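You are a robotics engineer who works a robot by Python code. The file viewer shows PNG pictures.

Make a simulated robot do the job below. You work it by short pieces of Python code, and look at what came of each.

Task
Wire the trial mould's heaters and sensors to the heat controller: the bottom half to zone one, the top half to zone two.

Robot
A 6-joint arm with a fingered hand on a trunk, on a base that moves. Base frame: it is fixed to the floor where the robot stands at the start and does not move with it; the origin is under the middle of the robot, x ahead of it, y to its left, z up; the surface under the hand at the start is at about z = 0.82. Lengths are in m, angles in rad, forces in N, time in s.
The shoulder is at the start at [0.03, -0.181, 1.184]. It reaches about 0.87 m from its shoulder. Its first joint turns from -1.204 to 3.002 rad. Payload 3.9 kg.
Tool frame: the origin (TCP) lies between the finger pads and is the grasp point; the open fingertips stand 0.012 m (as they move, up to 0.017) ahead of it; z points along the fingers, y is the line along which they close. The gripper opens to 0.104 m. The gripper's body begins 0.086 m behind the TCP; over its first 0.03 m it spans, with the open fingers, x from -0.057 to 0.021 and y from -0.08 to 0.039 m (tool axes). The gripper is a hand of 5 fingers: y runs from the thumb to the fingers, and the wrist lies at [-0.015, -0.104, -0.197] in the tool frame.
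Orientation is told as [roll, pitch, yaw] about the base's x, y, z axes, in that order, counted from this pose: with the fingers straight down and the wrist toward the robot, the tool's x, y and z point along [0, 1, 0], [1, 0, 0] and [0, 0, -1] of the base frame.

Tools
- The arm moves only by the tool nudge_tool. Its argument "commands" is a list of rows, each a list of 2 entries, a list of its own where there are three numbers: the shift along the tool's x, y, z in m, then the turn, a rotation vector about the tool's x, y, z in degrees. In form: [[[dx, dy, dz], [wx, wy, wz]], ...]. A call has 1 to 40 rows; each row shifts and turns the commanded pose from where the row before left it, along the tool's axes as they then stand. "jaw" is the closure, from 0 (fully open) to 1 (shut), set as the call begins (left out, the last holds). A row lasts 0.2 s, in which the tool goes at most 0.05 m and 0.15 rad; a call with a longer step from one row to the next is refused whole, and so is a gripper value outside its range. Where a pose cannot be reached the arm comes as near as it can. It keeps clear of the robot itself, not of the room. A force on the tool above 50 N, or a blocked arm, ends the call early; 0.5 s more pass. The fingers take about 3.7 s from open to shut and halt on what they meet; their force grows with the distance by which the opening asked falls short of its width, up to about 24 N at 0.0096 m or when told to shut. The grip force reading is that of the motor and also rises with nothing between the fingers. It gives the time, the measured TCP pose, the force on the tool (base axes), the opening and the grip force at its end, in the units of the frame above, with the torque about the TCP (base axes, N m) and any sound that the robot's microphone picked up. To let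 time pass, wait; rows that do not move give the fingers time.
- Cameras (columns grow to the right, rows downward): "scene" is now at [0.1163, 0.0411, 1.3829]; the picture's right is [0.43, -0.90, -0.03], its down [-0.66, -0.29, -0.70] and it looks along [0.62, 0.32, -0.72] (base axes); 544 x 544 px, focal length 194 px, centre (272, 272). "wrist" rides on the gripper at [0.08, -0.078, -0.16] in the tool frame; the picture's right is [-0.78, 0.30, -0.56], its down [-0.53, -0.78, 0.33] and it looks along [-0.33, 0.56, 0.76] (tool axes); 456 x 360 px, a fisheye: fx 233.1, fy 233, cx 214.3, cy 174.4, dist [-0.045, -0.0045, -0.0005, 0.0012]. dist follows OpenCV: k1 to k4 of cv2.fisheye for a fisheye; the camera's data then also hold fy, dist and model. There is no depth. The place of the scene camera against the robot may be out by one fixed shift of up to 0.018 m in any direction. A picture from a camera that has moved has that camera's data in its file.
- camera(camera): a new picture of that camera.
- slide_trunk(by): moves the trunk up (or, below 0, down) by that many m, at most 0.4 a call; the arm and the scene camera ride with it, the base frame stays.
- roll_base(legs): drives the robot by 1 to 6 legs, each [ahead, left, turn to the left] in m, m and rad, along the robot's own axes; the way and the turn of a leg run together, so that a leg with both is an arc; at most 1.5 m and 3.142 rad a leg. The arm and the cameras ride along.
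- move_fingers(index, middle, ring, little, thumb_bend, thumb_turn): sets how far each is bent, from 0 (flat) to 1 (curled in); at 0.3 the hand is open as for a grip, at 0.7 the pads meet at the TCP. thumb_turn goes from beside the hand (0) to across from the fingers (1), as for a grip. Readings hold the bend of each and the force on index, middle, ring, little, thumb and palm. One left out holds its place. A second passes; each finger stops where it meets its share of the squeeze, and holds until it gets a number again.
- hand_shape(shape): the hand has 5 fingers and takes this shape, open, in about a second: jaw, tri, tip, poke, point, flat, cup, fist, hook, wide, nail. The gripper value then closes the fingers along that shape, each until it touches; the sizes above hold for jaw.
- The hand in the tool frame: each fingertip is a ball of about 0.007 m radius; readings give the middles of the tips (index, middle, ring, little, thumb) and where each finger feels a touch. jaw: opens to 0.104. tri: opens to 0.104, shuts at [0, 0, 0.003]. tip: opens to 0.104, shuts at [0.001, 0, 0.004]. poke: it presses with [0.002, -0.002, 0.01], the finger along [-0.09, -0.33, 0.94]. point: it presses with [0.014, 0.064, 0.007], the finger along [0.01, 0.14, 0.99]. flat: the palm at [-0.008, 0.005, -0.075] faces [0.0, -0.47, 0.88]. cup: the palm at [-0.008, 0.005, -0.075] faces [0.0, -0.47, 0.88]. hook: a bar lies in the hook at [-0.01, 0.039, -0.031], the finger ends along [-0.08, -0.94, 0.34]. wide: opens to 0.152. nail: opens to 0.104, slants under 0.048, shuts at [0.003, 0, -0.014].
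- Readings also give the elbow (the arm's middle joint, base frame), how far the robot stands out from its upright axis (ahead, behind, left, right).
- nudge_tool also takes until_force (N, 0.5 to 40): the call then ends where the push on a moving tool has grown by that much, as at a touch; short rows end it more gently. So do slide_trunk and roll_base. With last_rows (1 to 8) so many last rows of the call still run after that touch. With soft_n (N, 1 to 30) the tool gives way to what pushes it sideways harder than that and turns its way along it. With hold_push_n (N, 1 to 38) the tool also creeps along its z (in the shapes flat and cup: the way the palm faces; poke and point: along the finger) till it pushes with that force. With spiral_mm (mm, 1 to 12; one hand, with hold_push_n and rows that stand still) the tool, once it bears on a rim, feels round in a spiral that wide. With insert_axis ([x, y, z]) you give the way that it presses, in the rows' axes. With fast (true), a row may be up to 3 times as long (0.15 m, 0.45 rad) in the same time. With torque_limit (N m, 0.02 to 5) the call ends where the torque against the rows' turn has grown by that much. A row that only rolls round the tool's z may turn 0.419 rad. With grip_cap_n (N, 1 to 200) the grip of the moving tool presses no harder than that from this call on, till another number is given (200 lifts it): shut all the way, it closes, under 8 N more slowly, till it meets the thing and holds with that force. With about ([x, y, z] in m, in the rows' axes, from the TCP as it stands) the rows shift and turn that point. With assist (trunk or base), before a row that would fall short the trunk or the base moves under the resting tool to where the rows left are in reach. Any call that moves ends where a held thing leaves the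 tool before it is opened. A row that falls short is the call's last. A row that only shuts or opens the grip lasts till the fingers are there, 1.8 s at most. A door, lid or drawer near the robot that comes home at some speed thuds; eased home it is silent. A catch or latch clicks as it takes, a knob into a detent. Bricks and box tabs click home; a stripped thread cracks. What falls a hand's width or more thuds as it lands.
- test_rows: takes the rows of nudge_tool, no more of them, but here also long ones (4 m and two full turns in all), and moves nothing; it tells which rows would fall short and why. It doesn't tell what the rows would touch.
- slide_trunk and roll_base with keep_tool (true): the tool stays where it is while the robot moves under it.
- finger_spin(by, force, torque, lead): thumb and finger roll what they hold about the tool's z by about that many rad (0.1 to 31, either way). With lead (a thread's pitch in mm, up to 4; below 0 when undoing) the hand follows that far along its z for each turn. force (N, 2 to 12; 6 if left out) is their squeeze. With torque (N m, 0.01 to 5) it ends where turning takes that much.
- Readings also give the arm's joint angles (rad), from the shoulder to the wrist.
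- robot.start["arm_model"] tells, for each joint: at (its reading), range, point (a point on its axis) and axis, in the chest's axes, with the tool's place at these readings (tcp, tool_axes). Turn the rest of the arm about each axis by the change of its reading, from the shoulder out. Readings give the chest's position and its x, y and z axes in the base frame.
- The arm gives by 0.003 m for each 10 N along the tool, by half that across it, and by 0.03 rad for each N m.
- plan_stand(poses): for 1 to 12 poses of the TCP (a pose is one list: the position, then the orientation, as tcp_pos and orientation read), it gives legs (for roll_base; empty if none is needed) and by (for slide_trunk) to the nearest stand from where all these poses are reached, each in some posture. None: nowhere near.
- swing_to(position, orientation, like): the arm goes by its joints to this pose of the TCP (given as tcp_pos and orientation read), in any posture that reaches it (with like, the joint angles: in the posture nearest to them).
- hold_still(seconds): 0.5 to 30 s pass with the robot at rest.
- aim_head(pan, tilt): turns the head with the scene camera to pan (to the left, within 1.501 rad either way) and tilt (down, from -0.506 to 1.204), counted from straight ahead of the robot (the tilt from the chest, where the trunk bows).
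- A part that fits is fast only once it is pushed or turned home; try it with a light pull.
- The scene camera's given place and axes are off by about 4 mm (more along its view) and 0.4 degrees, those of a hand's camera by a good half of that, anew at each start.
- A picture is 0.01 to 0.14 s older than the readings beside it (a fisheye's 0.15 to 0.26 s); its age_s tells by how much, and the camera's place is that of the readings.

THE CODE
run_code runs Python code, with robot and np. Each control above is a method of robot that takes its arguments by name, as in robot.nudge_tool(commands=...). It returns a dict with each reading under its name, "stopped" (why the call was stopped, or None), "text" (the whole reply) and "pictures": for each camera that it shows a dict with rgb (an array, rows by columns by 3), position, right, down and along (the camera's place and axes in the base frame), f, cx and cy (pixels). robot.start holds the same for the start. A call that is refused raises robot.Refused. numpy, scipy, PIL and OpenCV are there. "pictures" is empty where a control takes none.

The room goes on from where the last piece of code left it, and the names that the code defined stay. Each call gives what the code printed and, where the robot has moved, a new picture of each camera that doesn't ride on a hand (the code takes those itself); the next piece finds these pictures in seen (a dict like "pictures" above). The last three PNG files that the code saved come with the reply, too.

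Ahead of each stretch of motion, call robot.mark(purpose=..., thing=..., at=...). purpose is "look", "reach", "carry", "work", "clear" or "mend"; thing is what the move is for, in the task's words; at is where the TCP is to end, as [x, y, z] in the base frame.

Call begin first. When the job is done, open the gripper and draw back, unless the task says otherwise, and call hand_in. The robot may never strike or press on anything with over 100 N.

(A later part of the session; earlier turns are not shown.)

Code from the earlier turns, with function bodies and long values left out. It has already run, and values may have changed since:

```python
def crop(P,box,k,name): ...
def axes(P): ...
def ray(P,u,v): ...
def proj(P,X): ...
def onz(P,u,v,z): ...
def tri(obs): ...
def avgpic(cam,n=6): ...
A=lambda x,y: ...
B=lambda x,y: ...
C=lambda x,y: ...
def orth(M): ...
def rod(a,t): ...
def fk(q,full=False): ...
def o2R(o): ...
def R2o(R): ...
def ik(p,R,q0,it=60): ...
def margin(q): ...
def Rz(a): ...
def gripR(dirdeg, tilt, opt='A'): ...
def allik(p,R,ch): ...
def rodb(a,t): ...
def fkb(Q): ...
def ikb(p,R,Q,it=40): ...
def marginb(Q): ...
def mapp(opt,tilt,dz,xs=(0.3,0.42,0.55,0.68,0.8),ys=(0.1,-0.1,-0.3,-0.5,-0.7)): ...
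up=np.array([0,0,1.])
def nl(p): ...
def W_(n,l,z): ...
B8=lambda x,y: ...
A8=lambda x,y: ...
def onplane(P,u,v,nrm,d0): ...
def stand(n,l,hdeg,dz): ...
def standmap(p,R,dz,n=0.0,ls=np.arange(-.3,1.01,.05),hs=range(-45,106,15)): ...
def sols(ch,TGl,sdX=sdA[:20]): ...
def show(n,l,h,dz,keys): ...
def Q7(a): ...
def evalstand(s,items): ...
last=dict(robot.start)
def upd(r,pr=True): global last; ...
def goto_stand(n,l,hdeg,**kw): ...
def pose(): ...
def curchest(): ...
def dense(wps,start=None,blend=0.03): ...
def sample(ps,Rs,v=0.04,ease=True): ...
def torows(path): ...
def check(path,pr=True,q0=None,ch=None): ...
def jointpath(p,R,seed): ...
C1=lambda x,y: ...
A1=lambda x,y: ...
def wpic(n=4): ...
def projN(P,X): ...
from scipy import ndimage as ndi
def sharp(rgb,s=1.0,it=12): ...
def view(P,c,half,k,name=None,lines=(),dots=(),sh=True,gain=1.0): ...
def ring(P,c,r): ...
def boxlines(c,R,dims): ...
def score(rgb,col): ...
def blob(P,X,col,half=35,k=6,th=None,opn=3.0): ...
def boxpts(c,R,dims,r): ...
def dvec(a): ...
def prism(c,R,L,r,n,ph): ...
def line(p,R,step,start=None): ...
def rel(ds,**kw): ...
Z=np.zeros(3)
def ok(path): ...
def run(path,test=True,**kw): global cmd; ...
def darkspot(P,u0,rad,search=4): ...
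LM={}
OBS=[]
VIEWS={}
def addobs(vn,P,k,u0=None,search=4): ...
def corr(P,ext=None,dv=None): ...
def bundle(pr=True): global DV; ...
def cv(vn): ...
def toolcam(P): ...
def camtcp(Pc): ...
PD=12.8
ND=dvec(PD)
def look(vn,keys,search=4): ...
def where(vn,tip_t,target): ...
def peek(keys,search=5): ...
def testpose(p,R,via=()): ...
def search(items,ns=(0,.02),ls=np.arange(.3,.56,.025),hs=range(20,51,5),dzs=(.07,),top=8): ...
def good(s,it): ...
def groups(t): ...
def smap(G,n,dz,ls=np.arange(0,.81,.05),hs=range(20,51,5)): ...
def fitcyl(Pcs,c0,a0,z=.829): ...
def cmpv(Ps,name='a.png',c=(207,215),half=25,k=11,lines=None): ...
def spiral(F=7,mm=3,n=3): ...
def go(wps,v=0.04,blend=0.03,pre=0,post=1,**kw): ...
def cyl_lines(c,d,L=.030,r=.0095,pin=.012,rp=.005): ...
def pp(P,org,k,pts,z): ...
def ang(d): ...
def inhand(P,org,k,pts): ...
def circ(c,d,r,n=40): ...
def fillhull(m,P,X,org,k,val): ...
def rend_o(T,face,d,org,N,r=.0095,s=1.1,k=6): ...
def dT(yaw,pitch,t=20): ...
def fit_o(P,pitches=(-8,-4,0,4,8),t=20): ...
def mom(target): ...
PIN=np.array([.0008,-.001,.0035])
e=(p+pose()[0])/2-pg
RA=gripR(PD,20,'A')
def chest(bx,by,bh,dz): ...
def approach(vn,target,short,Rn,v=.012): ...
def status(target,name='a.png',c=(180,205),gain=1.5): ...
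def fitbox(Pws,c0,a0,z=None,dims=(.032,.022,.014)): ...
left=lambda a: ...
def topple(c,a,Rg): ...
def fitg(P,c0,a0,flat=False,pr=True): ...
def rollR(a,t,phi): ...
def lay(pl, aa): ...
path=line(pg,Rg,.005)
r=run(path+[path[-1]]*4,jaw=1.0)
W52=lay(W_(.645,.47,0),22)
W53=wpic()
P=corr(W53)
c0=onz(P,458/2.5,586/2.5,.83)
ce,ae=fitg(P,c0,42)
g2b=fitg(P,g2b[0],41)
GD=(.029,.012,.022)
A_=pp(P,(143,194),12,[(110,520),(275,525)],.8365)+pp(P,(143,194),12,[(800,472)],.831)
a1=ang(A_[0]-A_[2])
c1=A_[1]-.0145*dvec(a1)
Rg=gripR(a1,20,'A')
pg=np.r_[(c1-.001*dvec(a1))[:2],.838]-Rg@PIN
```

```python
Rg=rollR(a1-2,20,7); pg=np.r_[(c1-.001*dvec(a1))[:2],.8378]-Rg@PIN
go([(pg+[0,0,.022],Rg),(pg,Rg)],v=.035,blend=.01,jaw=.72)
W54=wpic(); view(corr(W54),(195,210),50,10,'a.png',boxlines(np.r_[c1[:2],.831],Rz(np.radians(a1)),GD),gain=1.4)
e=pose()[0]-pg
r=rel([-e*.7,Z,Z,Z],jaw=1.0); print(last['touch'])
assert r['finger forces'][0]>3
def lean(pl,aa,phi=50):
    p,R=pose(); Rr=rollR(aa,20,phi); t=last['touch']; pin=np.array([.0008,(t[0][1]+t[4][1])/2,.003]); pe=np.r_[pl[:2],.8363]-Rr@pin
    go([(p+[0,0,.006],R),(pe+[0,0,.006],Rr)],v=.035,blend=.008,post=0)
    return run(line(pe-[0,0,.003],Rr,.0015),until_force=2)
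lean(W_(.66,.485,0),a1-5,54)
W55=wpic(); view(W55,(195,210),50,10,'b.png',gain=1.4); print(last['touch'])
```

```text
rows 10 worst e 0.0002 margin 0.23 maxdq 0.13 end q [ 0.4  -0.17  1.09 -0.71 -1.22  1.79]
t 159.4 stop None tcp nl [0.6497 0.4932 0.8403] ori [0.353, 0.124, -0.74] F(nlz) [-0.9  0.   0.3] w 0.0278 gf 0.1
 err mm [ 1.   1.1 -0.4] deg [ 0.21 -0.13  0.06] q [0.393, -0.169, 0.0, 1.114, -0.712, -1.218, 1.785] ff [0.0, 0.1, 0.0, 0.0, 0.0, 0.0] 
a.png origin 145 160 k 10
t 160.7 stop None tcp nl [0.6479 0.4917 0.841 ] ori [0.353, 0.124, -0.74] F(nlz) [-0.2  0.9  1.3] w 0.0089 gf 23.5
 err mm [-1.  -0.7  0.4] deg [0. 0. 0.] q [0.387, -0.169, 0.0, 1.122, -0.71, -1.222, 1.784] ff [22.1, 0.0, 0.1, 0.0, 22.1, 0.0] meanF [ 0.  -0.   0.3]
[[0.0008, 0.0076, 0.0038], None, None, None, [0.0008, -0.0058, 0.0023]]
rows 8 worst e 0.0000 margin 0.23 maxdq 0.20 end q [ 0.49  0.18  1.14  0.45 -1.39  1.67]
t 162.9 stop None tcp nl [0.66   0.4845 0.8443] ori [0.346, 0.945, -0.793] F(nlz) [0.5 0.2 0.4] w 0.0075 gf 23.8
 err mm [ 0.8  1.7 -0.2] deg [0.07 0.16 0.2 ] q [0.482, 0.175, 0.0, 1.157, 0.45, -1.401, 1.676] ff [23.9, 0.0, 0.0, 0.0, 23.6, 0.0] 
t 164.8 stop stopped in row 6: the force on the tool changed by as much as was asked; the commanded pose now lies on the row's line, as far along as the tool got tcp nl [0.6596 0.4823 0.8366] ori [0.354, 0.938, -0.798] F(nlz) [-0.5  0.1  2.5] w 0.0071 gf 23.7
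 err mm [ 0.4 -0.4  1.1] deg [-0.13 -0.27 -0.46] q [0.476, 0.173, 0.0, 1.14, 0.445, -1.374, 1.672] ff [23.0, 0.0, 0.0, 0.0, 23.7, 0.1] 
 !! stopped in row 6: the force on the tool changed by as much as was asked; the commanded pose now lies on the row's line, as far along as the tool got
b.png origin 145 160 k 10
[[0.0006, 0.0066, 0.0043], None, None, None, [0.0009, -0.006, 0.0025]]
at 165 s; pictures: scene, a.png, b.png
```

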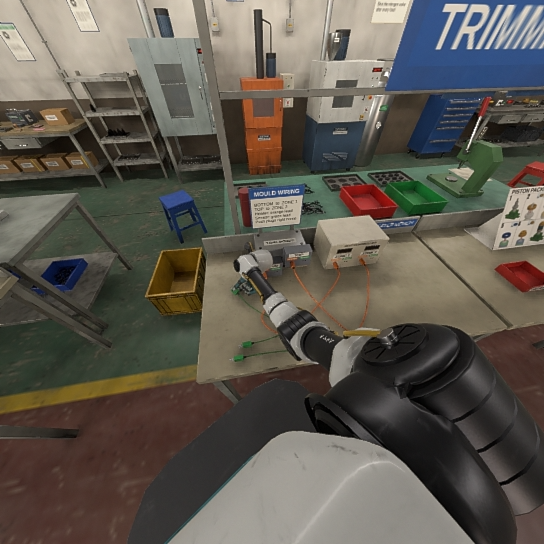

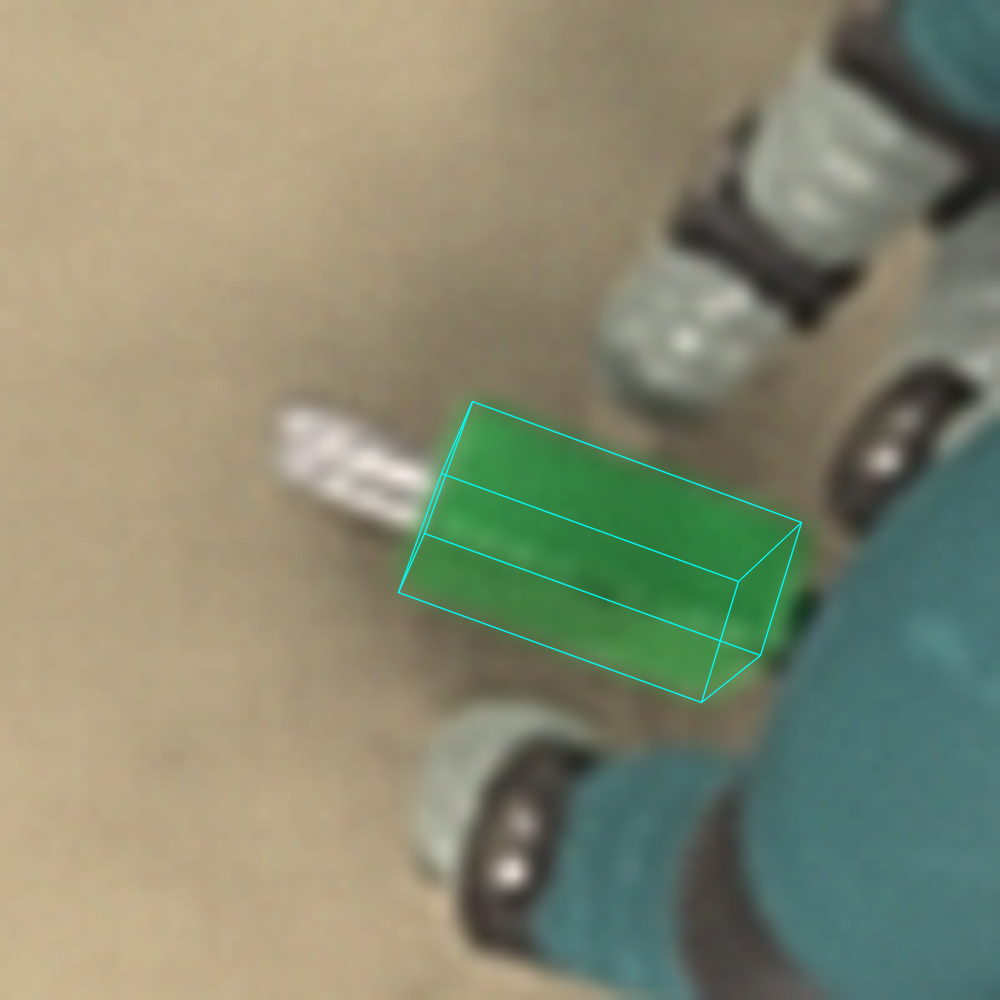

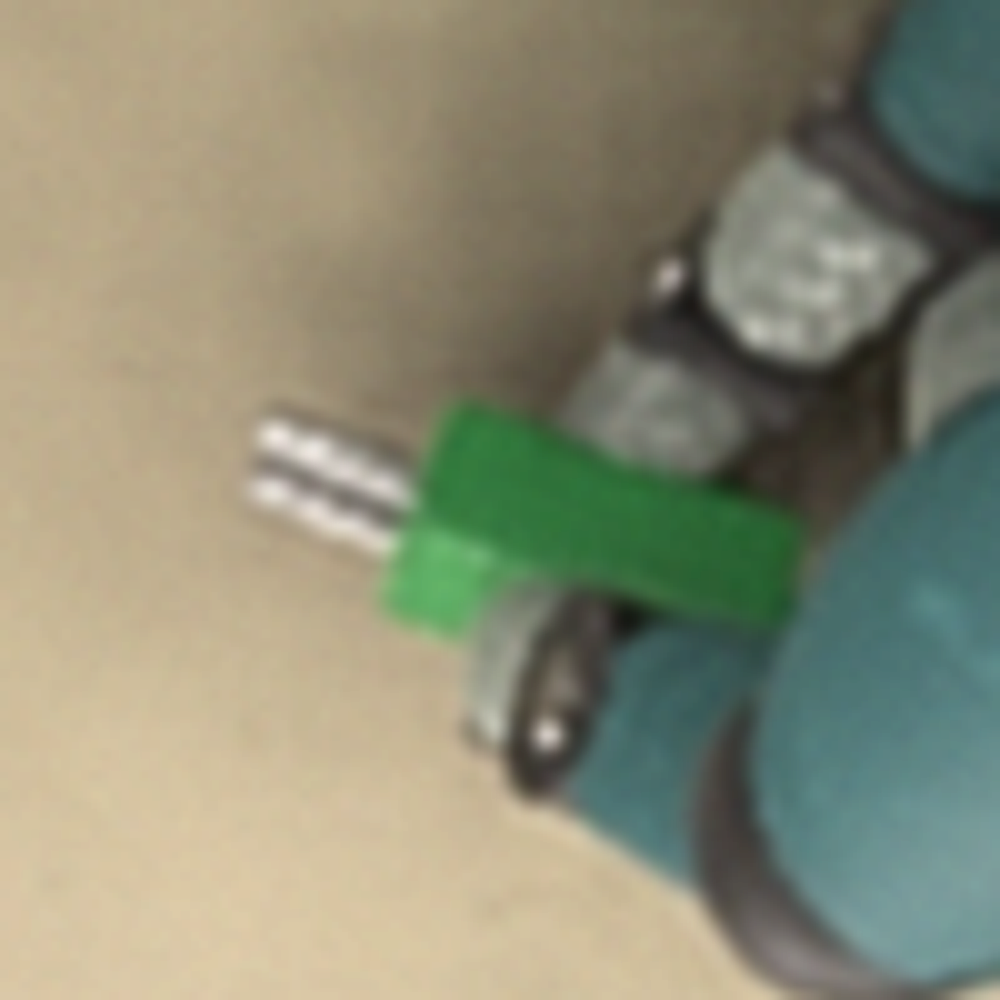

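```python
def settle(aa):
    p,R=pose(); pc=p+R@PIN
    rel([Z,[0,0,.002]],jaw=0.81)
    R2=rollR(aa,20,24); p2=np.r_[(pc-.010*left(aa))[:2],.8365]-R2@PIN
    go([(p2,R2)],v=.03,post=1)
    return pc
pc=settle(a1-5)
W56=wpic(); view(W56,(195,210),50,10,'b.png',gain=1.4); print(last['fingertips'])
```

```text
t 166.4 stop None tcp nl [0.6596 0.4837 0.8423] ori [0.365, 0.936, -0.788] F(nlz) [0.4 2.6 7. ] w 0.0225 gf 0.0
 err mm [0.  1.3 3.7] deg [ 0.09 -0.38  0.07] q [0.473, 0.173, 0.0, 1.159, 0.442, -1.381, 1.677] ff [7.4, 0.1, 0.0, 0.0, 0.0, 0.1] 
rows 8 worst e 0.0002 margin 0.37 maxdq 0.14 end q [ 0.45 -0.03  1.14 -0.27 -1.31  1.73]
t 168.2 stop None tcp nl [0.6634 0.4736 0.839 ] ori [0.342, 0.423, -0.796] F(nlz) [-0.5  1.5  6.5] w 0.0216 gf 0.1
 err mm [-1.  -0.9  0.2] deg [0.01 0.44 0.05] q [0.442, -0.023, 0.0, 1.171, -0.255, -1.326, 1.719] ff [5.9, 0.1, 0.0, 0.1, 0.0, 0.0] 
b.png origin 145 160 k 10
[[0.0002, 0.0183, 0.0038], [-0.008, -0.0045, -0.0481], [-0.025, -0.0074, -0.0559], [-0.0369, -0.0087, -0.0623], [0.0003, -0.0178, 0.0027]]
at 168 s; pictures: scene, b.png
```

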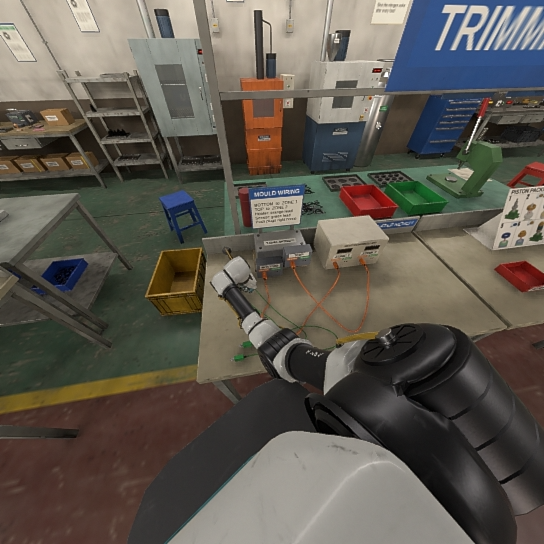

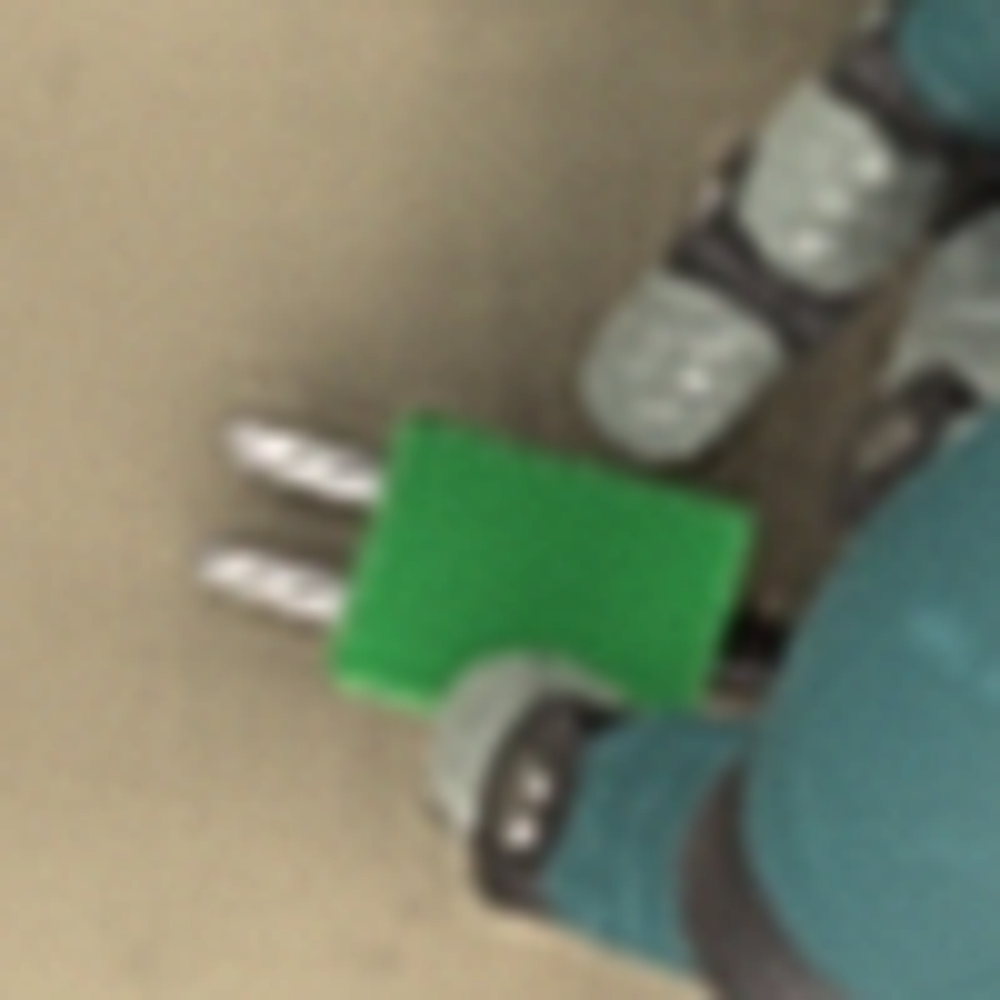

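```python
P=corr(W56)
A_=pp(P,(145,160),10,[(222,437),(197,568),(385,488),(345,610)],.826); B_=pp(P,(145,160),10,[(410,410),(757,512),(328,685)],.832)
print('pin len',np.linalg.norm(A_[0]-A_[2]),'spacing',np.linalg.norm(A_[0]-A_[1]),'L',np.linalg.norm(B_[0]-B_[1]),'W',np.linalg.norm(B_[0]-B_[2]),ang(B_[0]-B_[1]),ang(B_[2]-B_[0])-90)
a1=(ang(B_[0]-B_[1])+ang(B_[2]-B_[0])-90)/2; face=(B_[0]+B_[2])/2; print(nl(face))
for phi in (0,2,4):
  for da in (0,-3):
    Rg=rollR(a1+da,20,phi); pg=np.r_[(face-.020*dvec(a1))[:2],.8278]-Rg@PIN
    path=sample(*dense([(pg+[0,0,.02],Rg),(pg,Rg)],blend=.01),v=.03); check(path,False); print(phi,da,ok(path))
```

```text
pin len 0.015089906583766913 spacing 0.011857870623875244 L 0.031172826675509895 W 0.02482376206447662 50.528927313105804 50.226814620092455
[0.6763 0.4915 0.832 ]
rows 7 worst e 0.0002 margin 0.25 maxdq 0.13 end q [ 0.39 -0.15  1.02 -0.83 -1.12  1.82]
0 0 True
rows 7 worst e 0.0002 margin 0.24 maxdq 0.14 end q [ 0.41 -0.16  0.99 -0.85 -1.15  1.88]
0 -3 True
rows 6 worst e 0.0002 margin 0.26 maxdq 0.15 end q [ 0.4  -0.14  1.03 -0.78 -1.13  1.79]
2 0 True
rows 6 worst e 0.0002 margin 0.25 maxdq 0.16 end q [ 0.41 -0.15  1.01 -0.8  -1.16  1.85]
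2 -3 True
rows 6 worst e 0.0002 margin 0.27 maxdq 0.14 end q [ 0.4  -0.13  1.05 -0.73 -1.14  1.77]
4 0 True
rows 6 worst e 0.0002 margin 0.26 maxdq 0.14 end q [ 0.41 -0.14  1.02 -0.75 -1.17  1.83]
4 -3 True
at 168 s; pictures: scene
```

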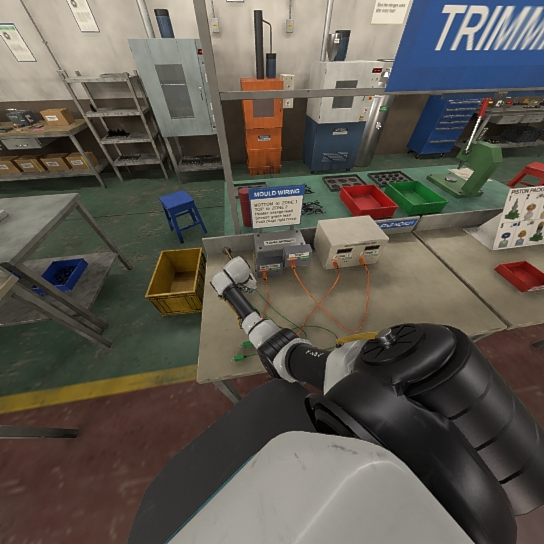

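```python
def overflat(face,a1,off,phi=0):
    p,R=pose(); st=(p+off,R)
    Rg=rollR(a1,20,phi); pg=np.r_[(face-.021*dvec(a1))[:2],.8290]-Rg@PIN
    path=sample(*dense([(p+[0,0,.008],R),(pg+[0,0,.016],Rg)],start=st,blend=.008),v=.03); run(path,jaw=.64)
    return pg,Rg
robot.mark(purpose='reach',thing='green sensor plug, now flat',at=(face-.022*dvec(a1)).tolist())
pg,Rg=overflat(face,a1,W_(0,-.0013,-.0035))
r=run(line(pg,Rg,.006)+[(pg,Rg)]*2)
W57=wpic(); view(corr(W57),(195,210),50,10,'b.png',boxlines(np.r_[(face-.015*dvec(a1))[:2],.826],Rz(np.radians(a1)),(.03,.024,.012)),gain=1.4); print(last['fingertips'],r.get('touch'))
```

```text
t 169.8 stop None tcp nl [0.6591 0.4775 0.8488] ori [0.351, 0.002, -0.695] F(nlz) [ 0.8  0.4 -0.2] w 0.0386 gf 0.1
 err mm [0.5 0.6 0.8] deg [ 0.16 -0.02 -0.2 ] q [0.375, -0.162, 0.0, 1.114, -0.822, -1.175, 1.763] ff [0.0, 0.0, 0.0, 0.0, 0.0, 0.1] 
t 170.8 stop None tcp nl [0.6585 0.4751 0.8318] ori [0.344, -0.001, -0.688] F(nlz) [ 0.3 -0.6  1.5] w 0.0386 gf 0.0
 err mm [-0.1 -1.8 -0.2] deg [-0.22  0.2   0.2 ] q [0.374, -0.154, 0.0, 1.063, -0.831, -1.136, 1.791] ff [0.0, 0.1, 0.0, 0.0, 2.4, 0.0] meanF [-0.4 -0.4  2. ]
b.png origin 145 160 k 10
[[0.0005, 0.0266, 0.0043], [-0.008, -0.0045, -0.0481], [-0.025, -0.0074, -0.0559], [-0.0369, -0.0087, -0.0623], [0.0006, -0.0264, 0.0024]] [None, None, None, None, [-0.0046, -0.0291, 0.0107]]
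at 171 s; pictures: scene, b.png
```

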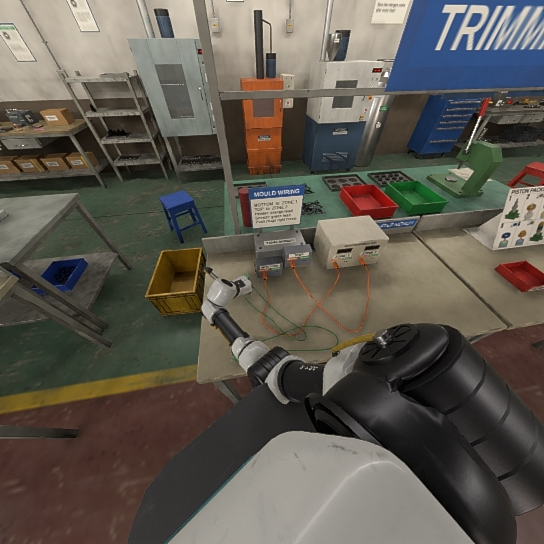

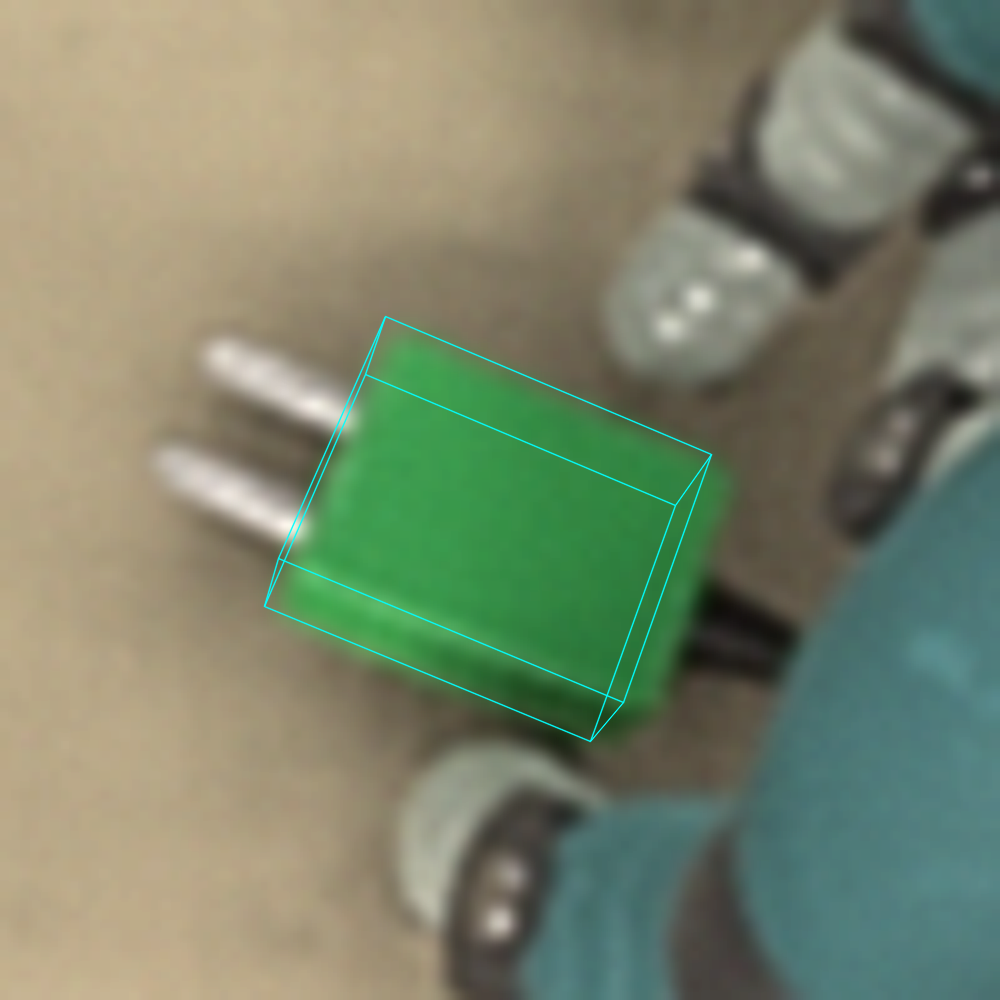

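```python
r=rel([-.001*dvec(a1)+[0,0,-.0008],Z,Z,Z],jaw=1.0); print(last['touch'],last['fingertips'])
W58=wpic(); view(corr(W58),(195,210),50,10,'b.png',gain=1.4);
```

```text
t 172.1 stop None tcp nl [0.6585 0.4751 0.8317] ori [0.346, 0.0, -0.686] F(nlz) [-0.8  1.   3. ] w 0.0195 gf 24.0
 err mm [0.8 0.6 0.7] deg [ 0.11 -0.06  0.11] q [0.374, -0.152, 0.0, 1.063, -0.829, -1.134, 1.791] ff [13.0, 0.1, 0.0, 0.1, 16.2, 0.0] meanF [-0.6  0.6  3.7]
[[0.0004, 0.0096, 0.0046], None, None, None, [0.0, -0.017, 0.0051]] [[0.0005, 0.0134, 0.0042], [-0.0078, -0.0041, -0.049], [-0.026, -0.0071, -0.057], [-0.0362, -0.0074, -0.0623], [0.0008, -0.0208, 0.0029]]
b.png origin 145 160 k 10
at 172 s; pictures: scene, b.png
```

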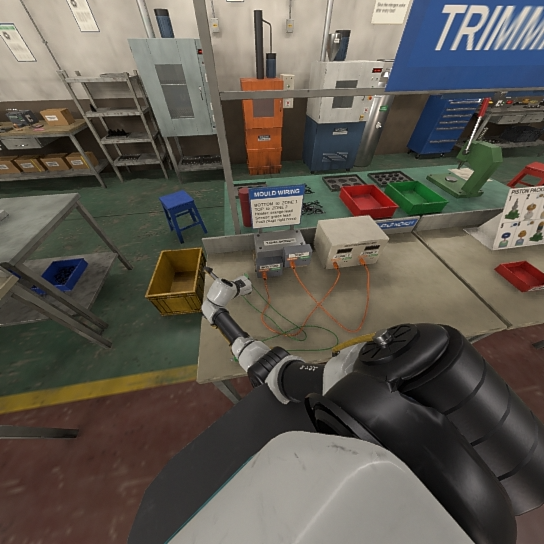

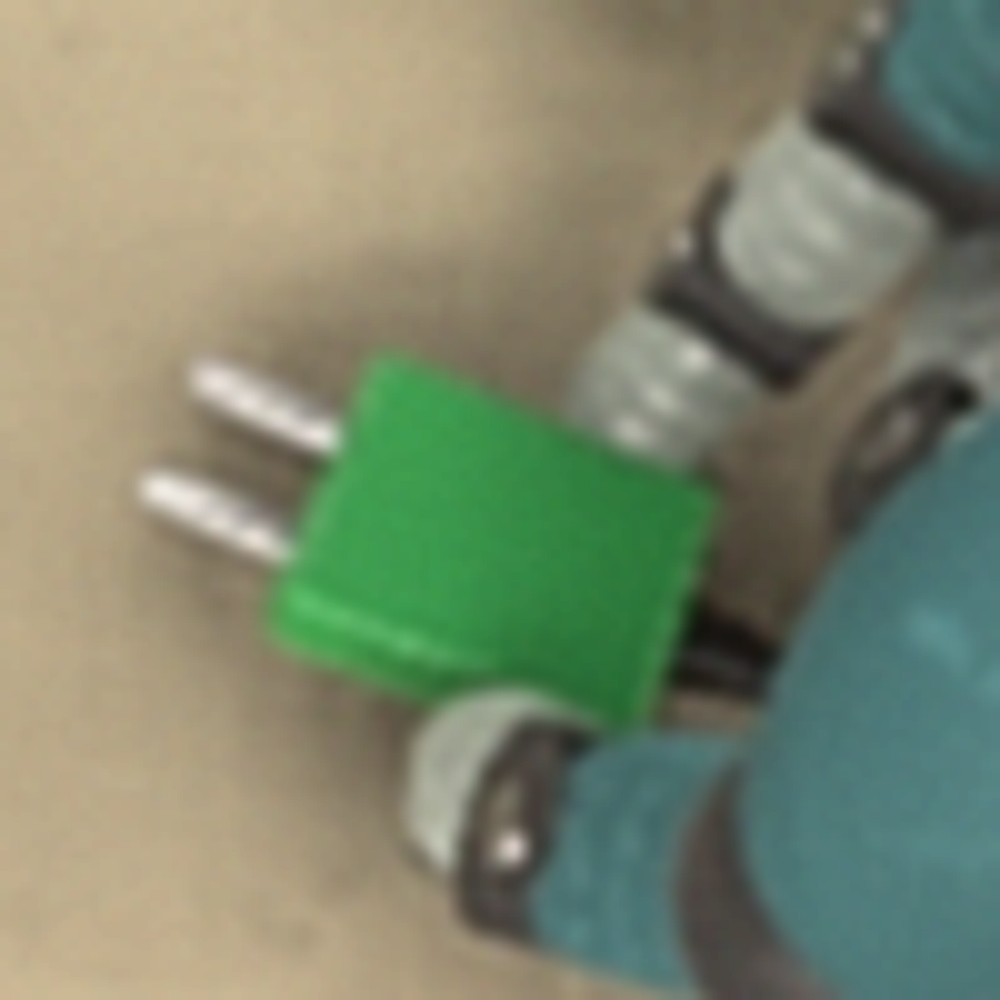

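```python
def SK(k): return (LM[k+'1']+LM[k+'2'])/2
robot.mark(purpose='carry',thing='green sensor plug to the mould bottom half',at=(SK('bs')-.022*ND+[0,0,.006]).tolist())
p,R=pose(); pv=SK('bs')-.082*ND+W_(0,-.004,.006)
go([(p+W_(.003,-.008,.04),R),(pv+W_(0,.015,.028),RA),(pv,RA)],v=.03,post=2)
W59=wpic(8); VIEWS['W59']=W59
crop(W59,(0,0,456,360),2.5,'a.png'); view(W59,(195,210),50,10,'b.png',gain=1.4); print(last['touch'])
view(corr(W59),SK('bs'),25,18,'c.png',dots=[LM['bs1'],LM['bs2']],gain=2.5);
```

```text
rows 12 worst e 0.0002 margin 0.25 maxdq 0.08 end q [ 0.29  0.08  1.27 -0.64 -1.59  2.15]
t 174.7 stop None tcp nl [0.6329 0.2919 0.8569] ori [0.349, -0.003, -1.353] F(nlz) [ 0.8 -1.2 -0.4] w 0.017 gf 11.1
 err mm [-3.   1.5 -1. ] deg [-0.17  0.01 -0.32] q [0.276, 0.077, 0.0, 1.292, -0.653, -1.6, 2.152] ff [10.2, 0.0, 0.0, 0.1, 10.3, 0.0] meanF [-0.1 -0.1 -0.4]
b.png origin 145 160 k 10
[[0.0019, 0.0101, 0.0036], None, None, None, [0.0015, -0.0149, 0.003]]
c.png origin 91 156 k 18
at 175 s; pictures: scene, a.png, b.png, c.png
```

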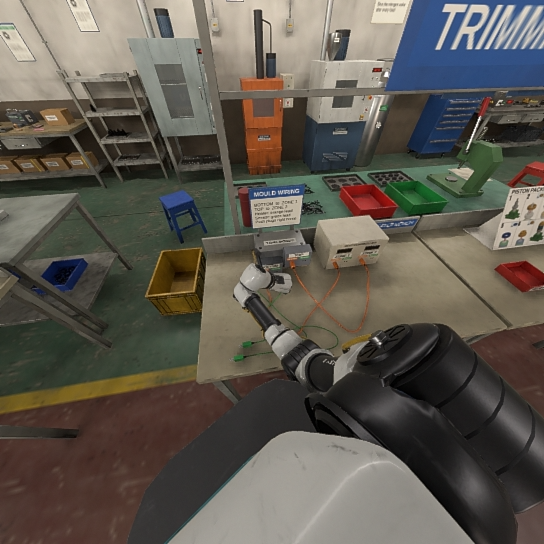

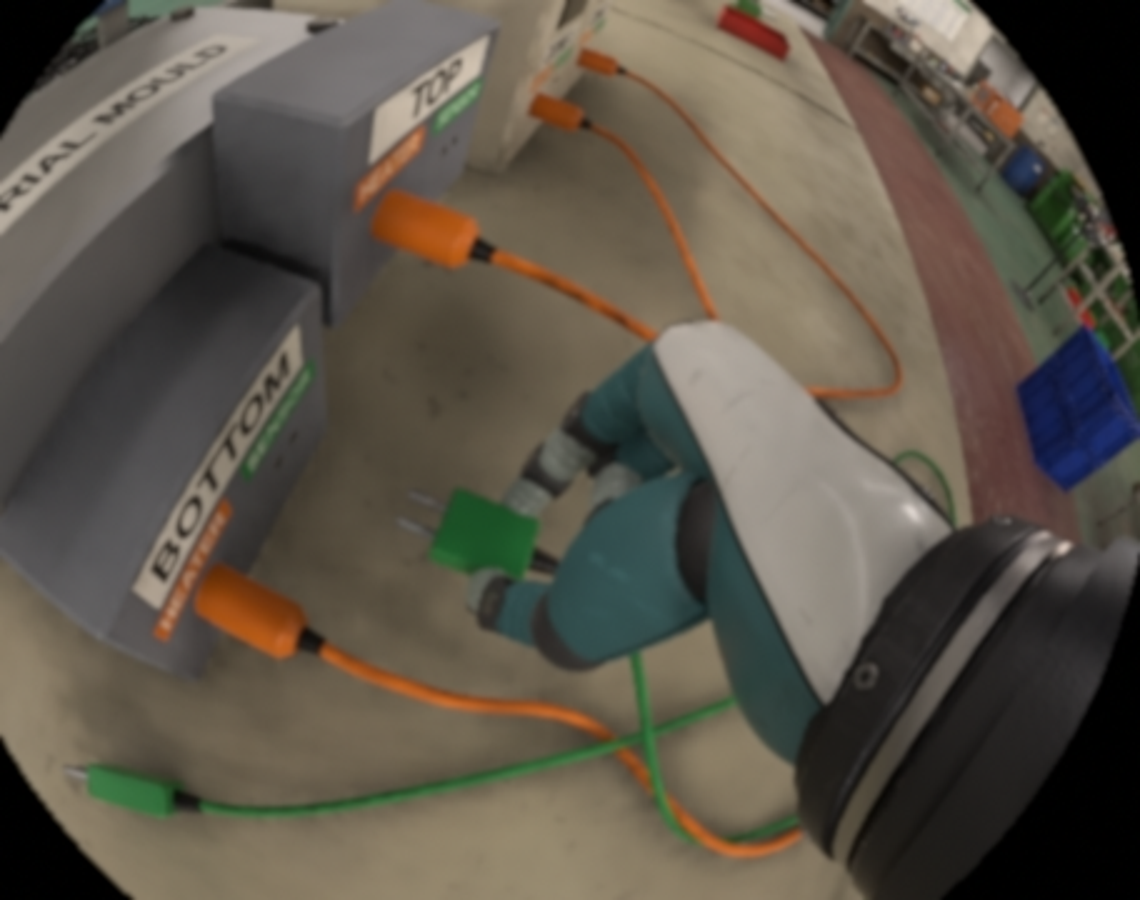

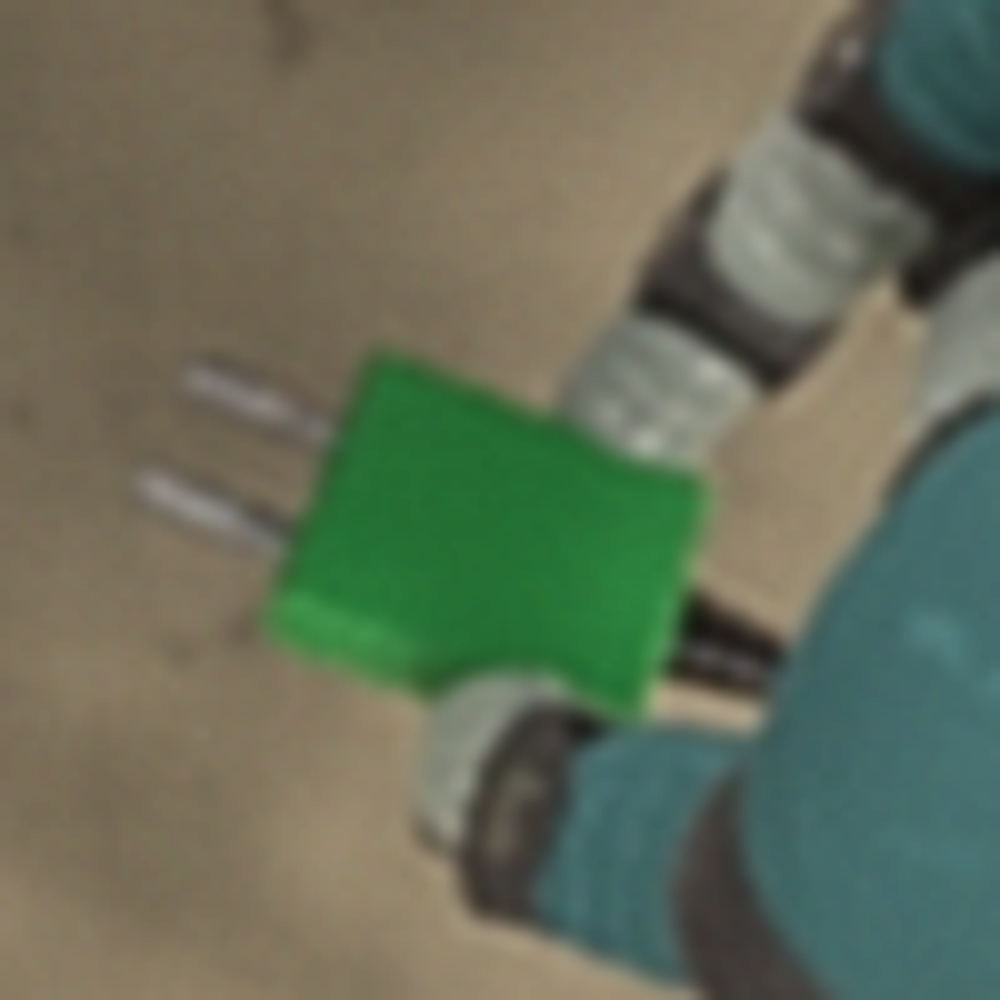

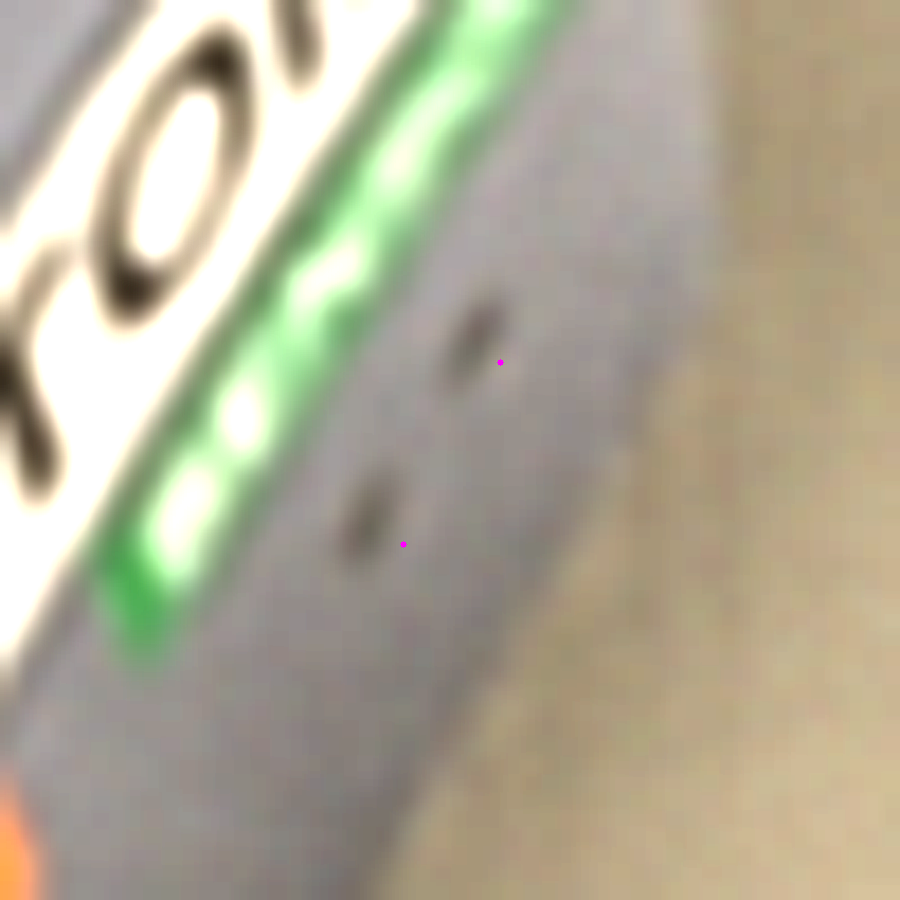

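```python
def manobs(vn,k,org,kk,xy): 
    OBS[:]=[o for o in OBS if o[:2]!=(vn,k)]; OBS.append((vn,k,np.array(org)+np.array(xy)/kk))
manobs('W59','bs1',(91,156),18,(368,522)); manobs('W59','bs2',(91,156),18,(475,344))
addobs('W59',W59,'ts1',np.array([443,152])/2.5,1.2); addobs('W59',W59,'ts2',np.array([454,139])/2.5,1.2)
bundle(False)
upT=gripR(0,20,'A').T@up
def pins(P,org,k,pts,h=-.006):
    T=toolcam(P); X=[onplane(T,org[0]+x/k,org[1]+y/k,upT,h) for x,y in pts]
    tip=(X[0]+X[1])/2; d=tip-X[2]; yaw=np.degrees(np.arcsin(d[1]/np.linalg.norm(d))); print('tip',tip,'spacing',np.linalg.norm(X[0]-X[1]),'yaw',yaw); return tip,yaw
tip_t,yw=pins(W59,(145,160),10,[(188,371),(137,483),(770,668)])
def panel_align(Pref,Pnew,target,zerr=0,span=(-.035,.04),zs=(-.008,.04)):
    g=np.array([target+left(PD)*a+up*b for a in np.arange(*span,.001) for b in np.arange(*zs,.001)]); sh=(len(np.arange(*span,.001)),len(np.arange(*zs,.001)))
    def samp(P,X):
        u=projN(P,X)-.5; f=P['rgb'].astype(float); return np.stack([ndi.map_coordinates(f[...,c],[u[:,1],u[:,0]],order=1) for c in range(3)],1)
    def feat(v): return np.c_[v[:,1]-v[:,0]]
    ref=feat(samp(Pref,g)).reshape(*sh,-1)
    def fore(P): d=target-P['position']; return np.linalg.norm(d)/(d@ND)
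    s=np.sqrt(max(0.1,(1.2*fore(Pnew))**2-(1.2*fore(Pref))**2)); ref=ndi.gaussian_filter(ref,(0,s,0),mode='nearest').ravel(); ref=(ref-ref.mean())/ref.std()
    def cost(x):
        v=feat(samp(Pnew,g-W_(x[0],x[1],zerr))).ravel(); return -((v-v.mean())/v.std()*ref).mean()
    best=min(((cost((a,b)),a,b) for a in np.arange(-.004,.0041,.0004) for b in np.arange(-.004,.0041,.0004)))
    best=min(((cost((a,b)),a,b) for a in best[1]+np.arange(-.0004,.00041,.0001) for b in best[2]+np.arange(-.0004,.00041,.0001)))
    print('align',np.round(best,4)); return W_(best[1],best[2],zerr)
def close_look(vn,k,name='a.png',gain=2.0):
    P=wpic(8); Pc=corr(P); p,R=camtcp(Pc); p2,R2=pose(); t=SK(k)
    e1=p+R@tip_t-t; e2=p2+R2@tip_t-t
    dv=panel_align(cv(vn),Pc,t,(e2[2]-e1[2])/2); Pc=corr(P,None,np.r_[dv,0,0,0])
    print('cam',np.round(nl(e1)*1000,1),'read',np.round(nl(e2)*1000,1),'aligned',np.round(nl(e1+dv)*1000,1))
    e=e1+dv; s=-(e@ND)
    view(Pc,(175,205),35,14,name,dots=[LM[k+'1'],LM[k+'2'],LM[k+'1']-s*ND,LM[k+'2']-s*ND],gain=gain); return P,e
approach('W59',SK('bs'),.007,gripR(PD+yw,20,'A'))
W60,e=close_look('W59','bs')
```

```text
W59 ts1 [177.7  60.4] d [ 0.5 -0.4] q0.15
   W59 ts2 [181.8  56.3] d [0.2 0.7] q0.17
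rms px 0.08 max 0.52 ew [1.5812 2.2423 1.6822 0.7853 1.9661 3.2616] sd [0.25 0.25 0.22 0.42 0.32 0.34] es [-0.237  -1.3751  6.1259 -0.1685 -5.8901 -2.2163]
tip [ 0.0355 -0.0043  0.0193] spacing 0.011325339555682164 yaw -0.7540238360775838
rows 8 worst e 0.0001 margin 0.41 maxdq 0.05 end q [ 0.4   0.11  1.1  -0.63 -1.54  2.18]
t 176.4 stop None tcp nl [0.6724 0.2905 0.8583] ori [0.349, -0.003, -1.353] F(nlz) [0.7 0.  0.2] w 0.017 gf 10.8
 err mm [ 0.7 -0.3  0. ] deg [-0.17  0.01  0.43] q [0.394, 0.11, 0.0, 1.121, -0.627, -1.543, 2.168] ff [10.2, 0.1, 0.0, 0.1, 10.3, 0.0] meanF [ 0.1 -0.  -0.1]
align [-0.964  -0.0006 -0.0004]
cam [-5.9 -0.2 -0.4] read [-6.   0.8  0.2] aligned [-6.5 -0.6 -0.1]
a.png origin 140 170 k 14
at 176 s; pictures: scene, a.png
```

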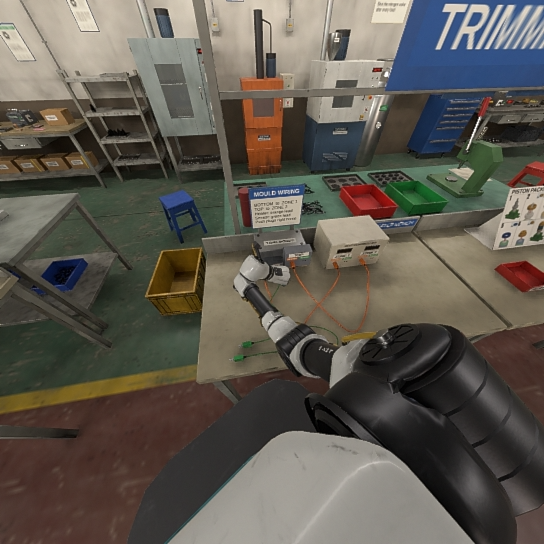

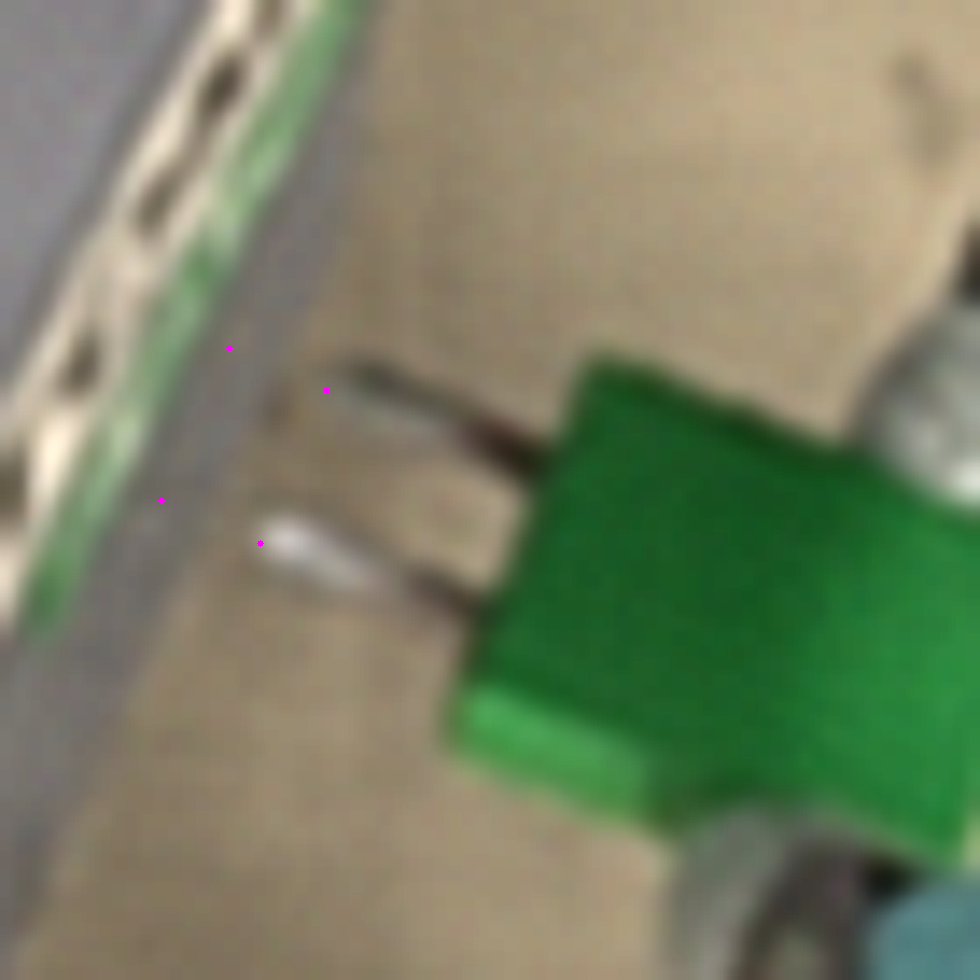

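```python
robot.mark(purpose='work',thing='push the green sensor plug into the mould bottom half',at=(SK('bs')-.022*ND+[0,0,.006]).tolist())
r=rel([W_(.0015,.0009,0)]+[.0015*ND]*12+[Z],until_force=3.5)
W61=status(SK('bs'),gain=2.0)
```

```text
t 178.5 stop stopped in row 8: the force on the tool changed by as much as was asked; the commanded pose now lies on the row's line, as far along as the tool got tcp nl [0.6816 0.2919 0.8583] ori [0.349, -0.003, -1.351] F(nlz) [-0.1  1.2  0. ] w 0.017 gf 21.6
 err mm [-10.3   0.7   0. ] deg [-0.   -0.    0.11] q [0.422, 0.113, 0.0, 1.077, -0.625, -1.527, 2.173] ff [20.0, 0.0, 0.1, 0.1, 20.5, 0.1] 
 !! stopped in row 8: the force on the tool changed by as much as was asked; the commanded pose now lies on the row's line, as far along as the tool got
tip-socket cam [ 2.2  1.1 -1.3] read [3.2 2.3 0.2] [[0.0001, 0.0102, 0.0044], None, None, None, [0.0023, -0.0149, 0.0033]] [0.02, -0.02, 0.02]
a.png origin 140 165 k 13
at 178 s; pictures: scene, a.png
```

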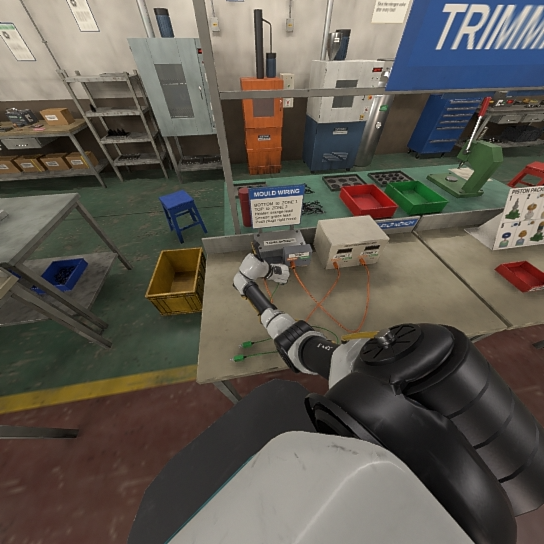

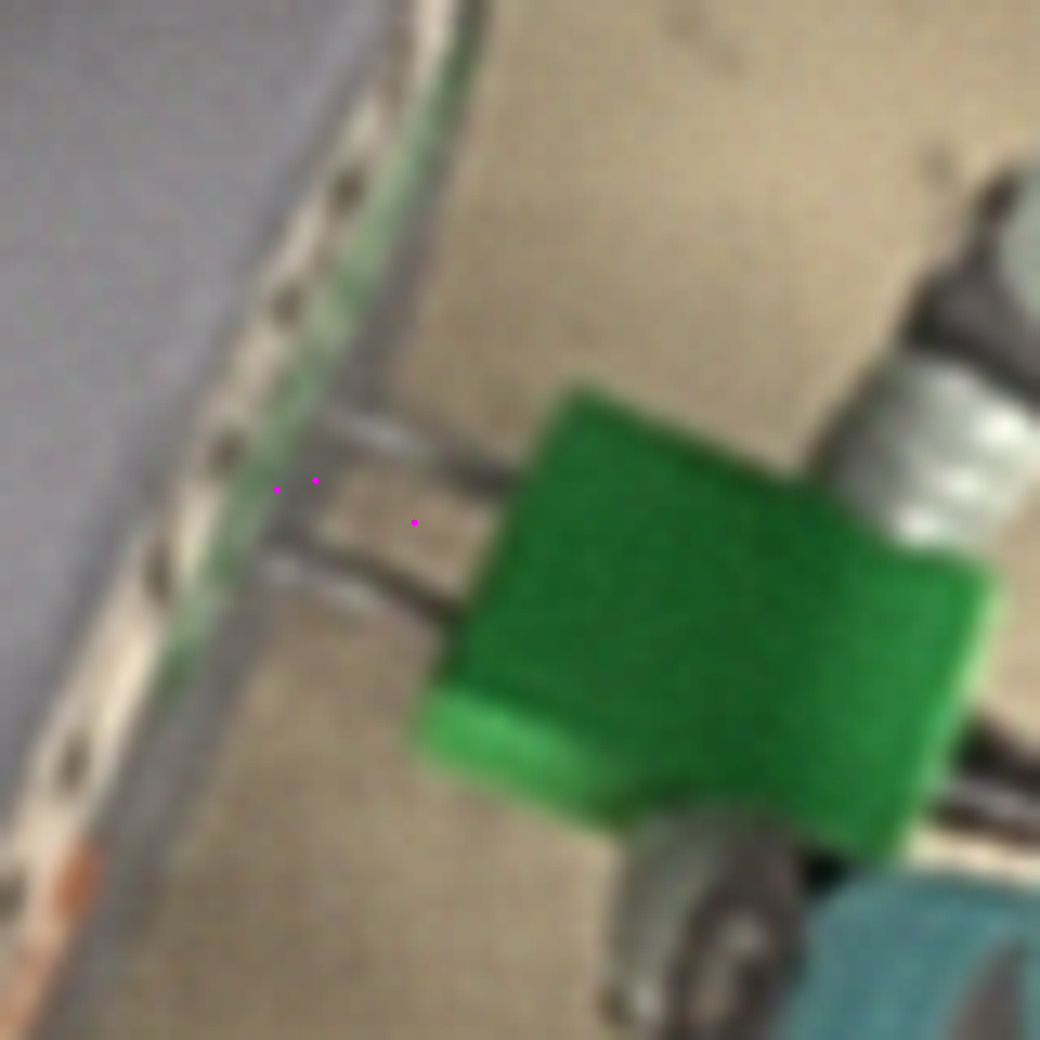

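```python
r=spiral(5,3)
W62=status(SK('bs'),gain=2.0)
```

```text
t 195.9 stop None tcp nl [0.6893 0.2916 0.8595] ori [0.343, -0.003, -1.371] F(nlz) [-1.6  1.1 -2.3] w 0.0161 gf 24.2
 err mm [ 7.8 -0.2  1.2] deg [ 0.01  0.34 -1.15] q [0.469, 0.119, 0.0, 1.011, -0.616, -1.524, 2.189] ff [22.5, 0.1, 0.0, 0.0, 23.5, 0.1] meanF [-3.6  0.9  0.2]
 !! the tool went since the first touch: [0.0063, 0.0019, 0.0013]
tip-socket cam [11.6 -0.1  0.6] read [11.   1.3  1.2] [[-0.0004, 0.0098, 0.0042], None, None, None, [-0.0011, -0.0143, 0.0027]] [-0.02, 0.02, 0.06]
a.png origin 140 165 k 13
at 196 s; pictures: scene, a.png
```

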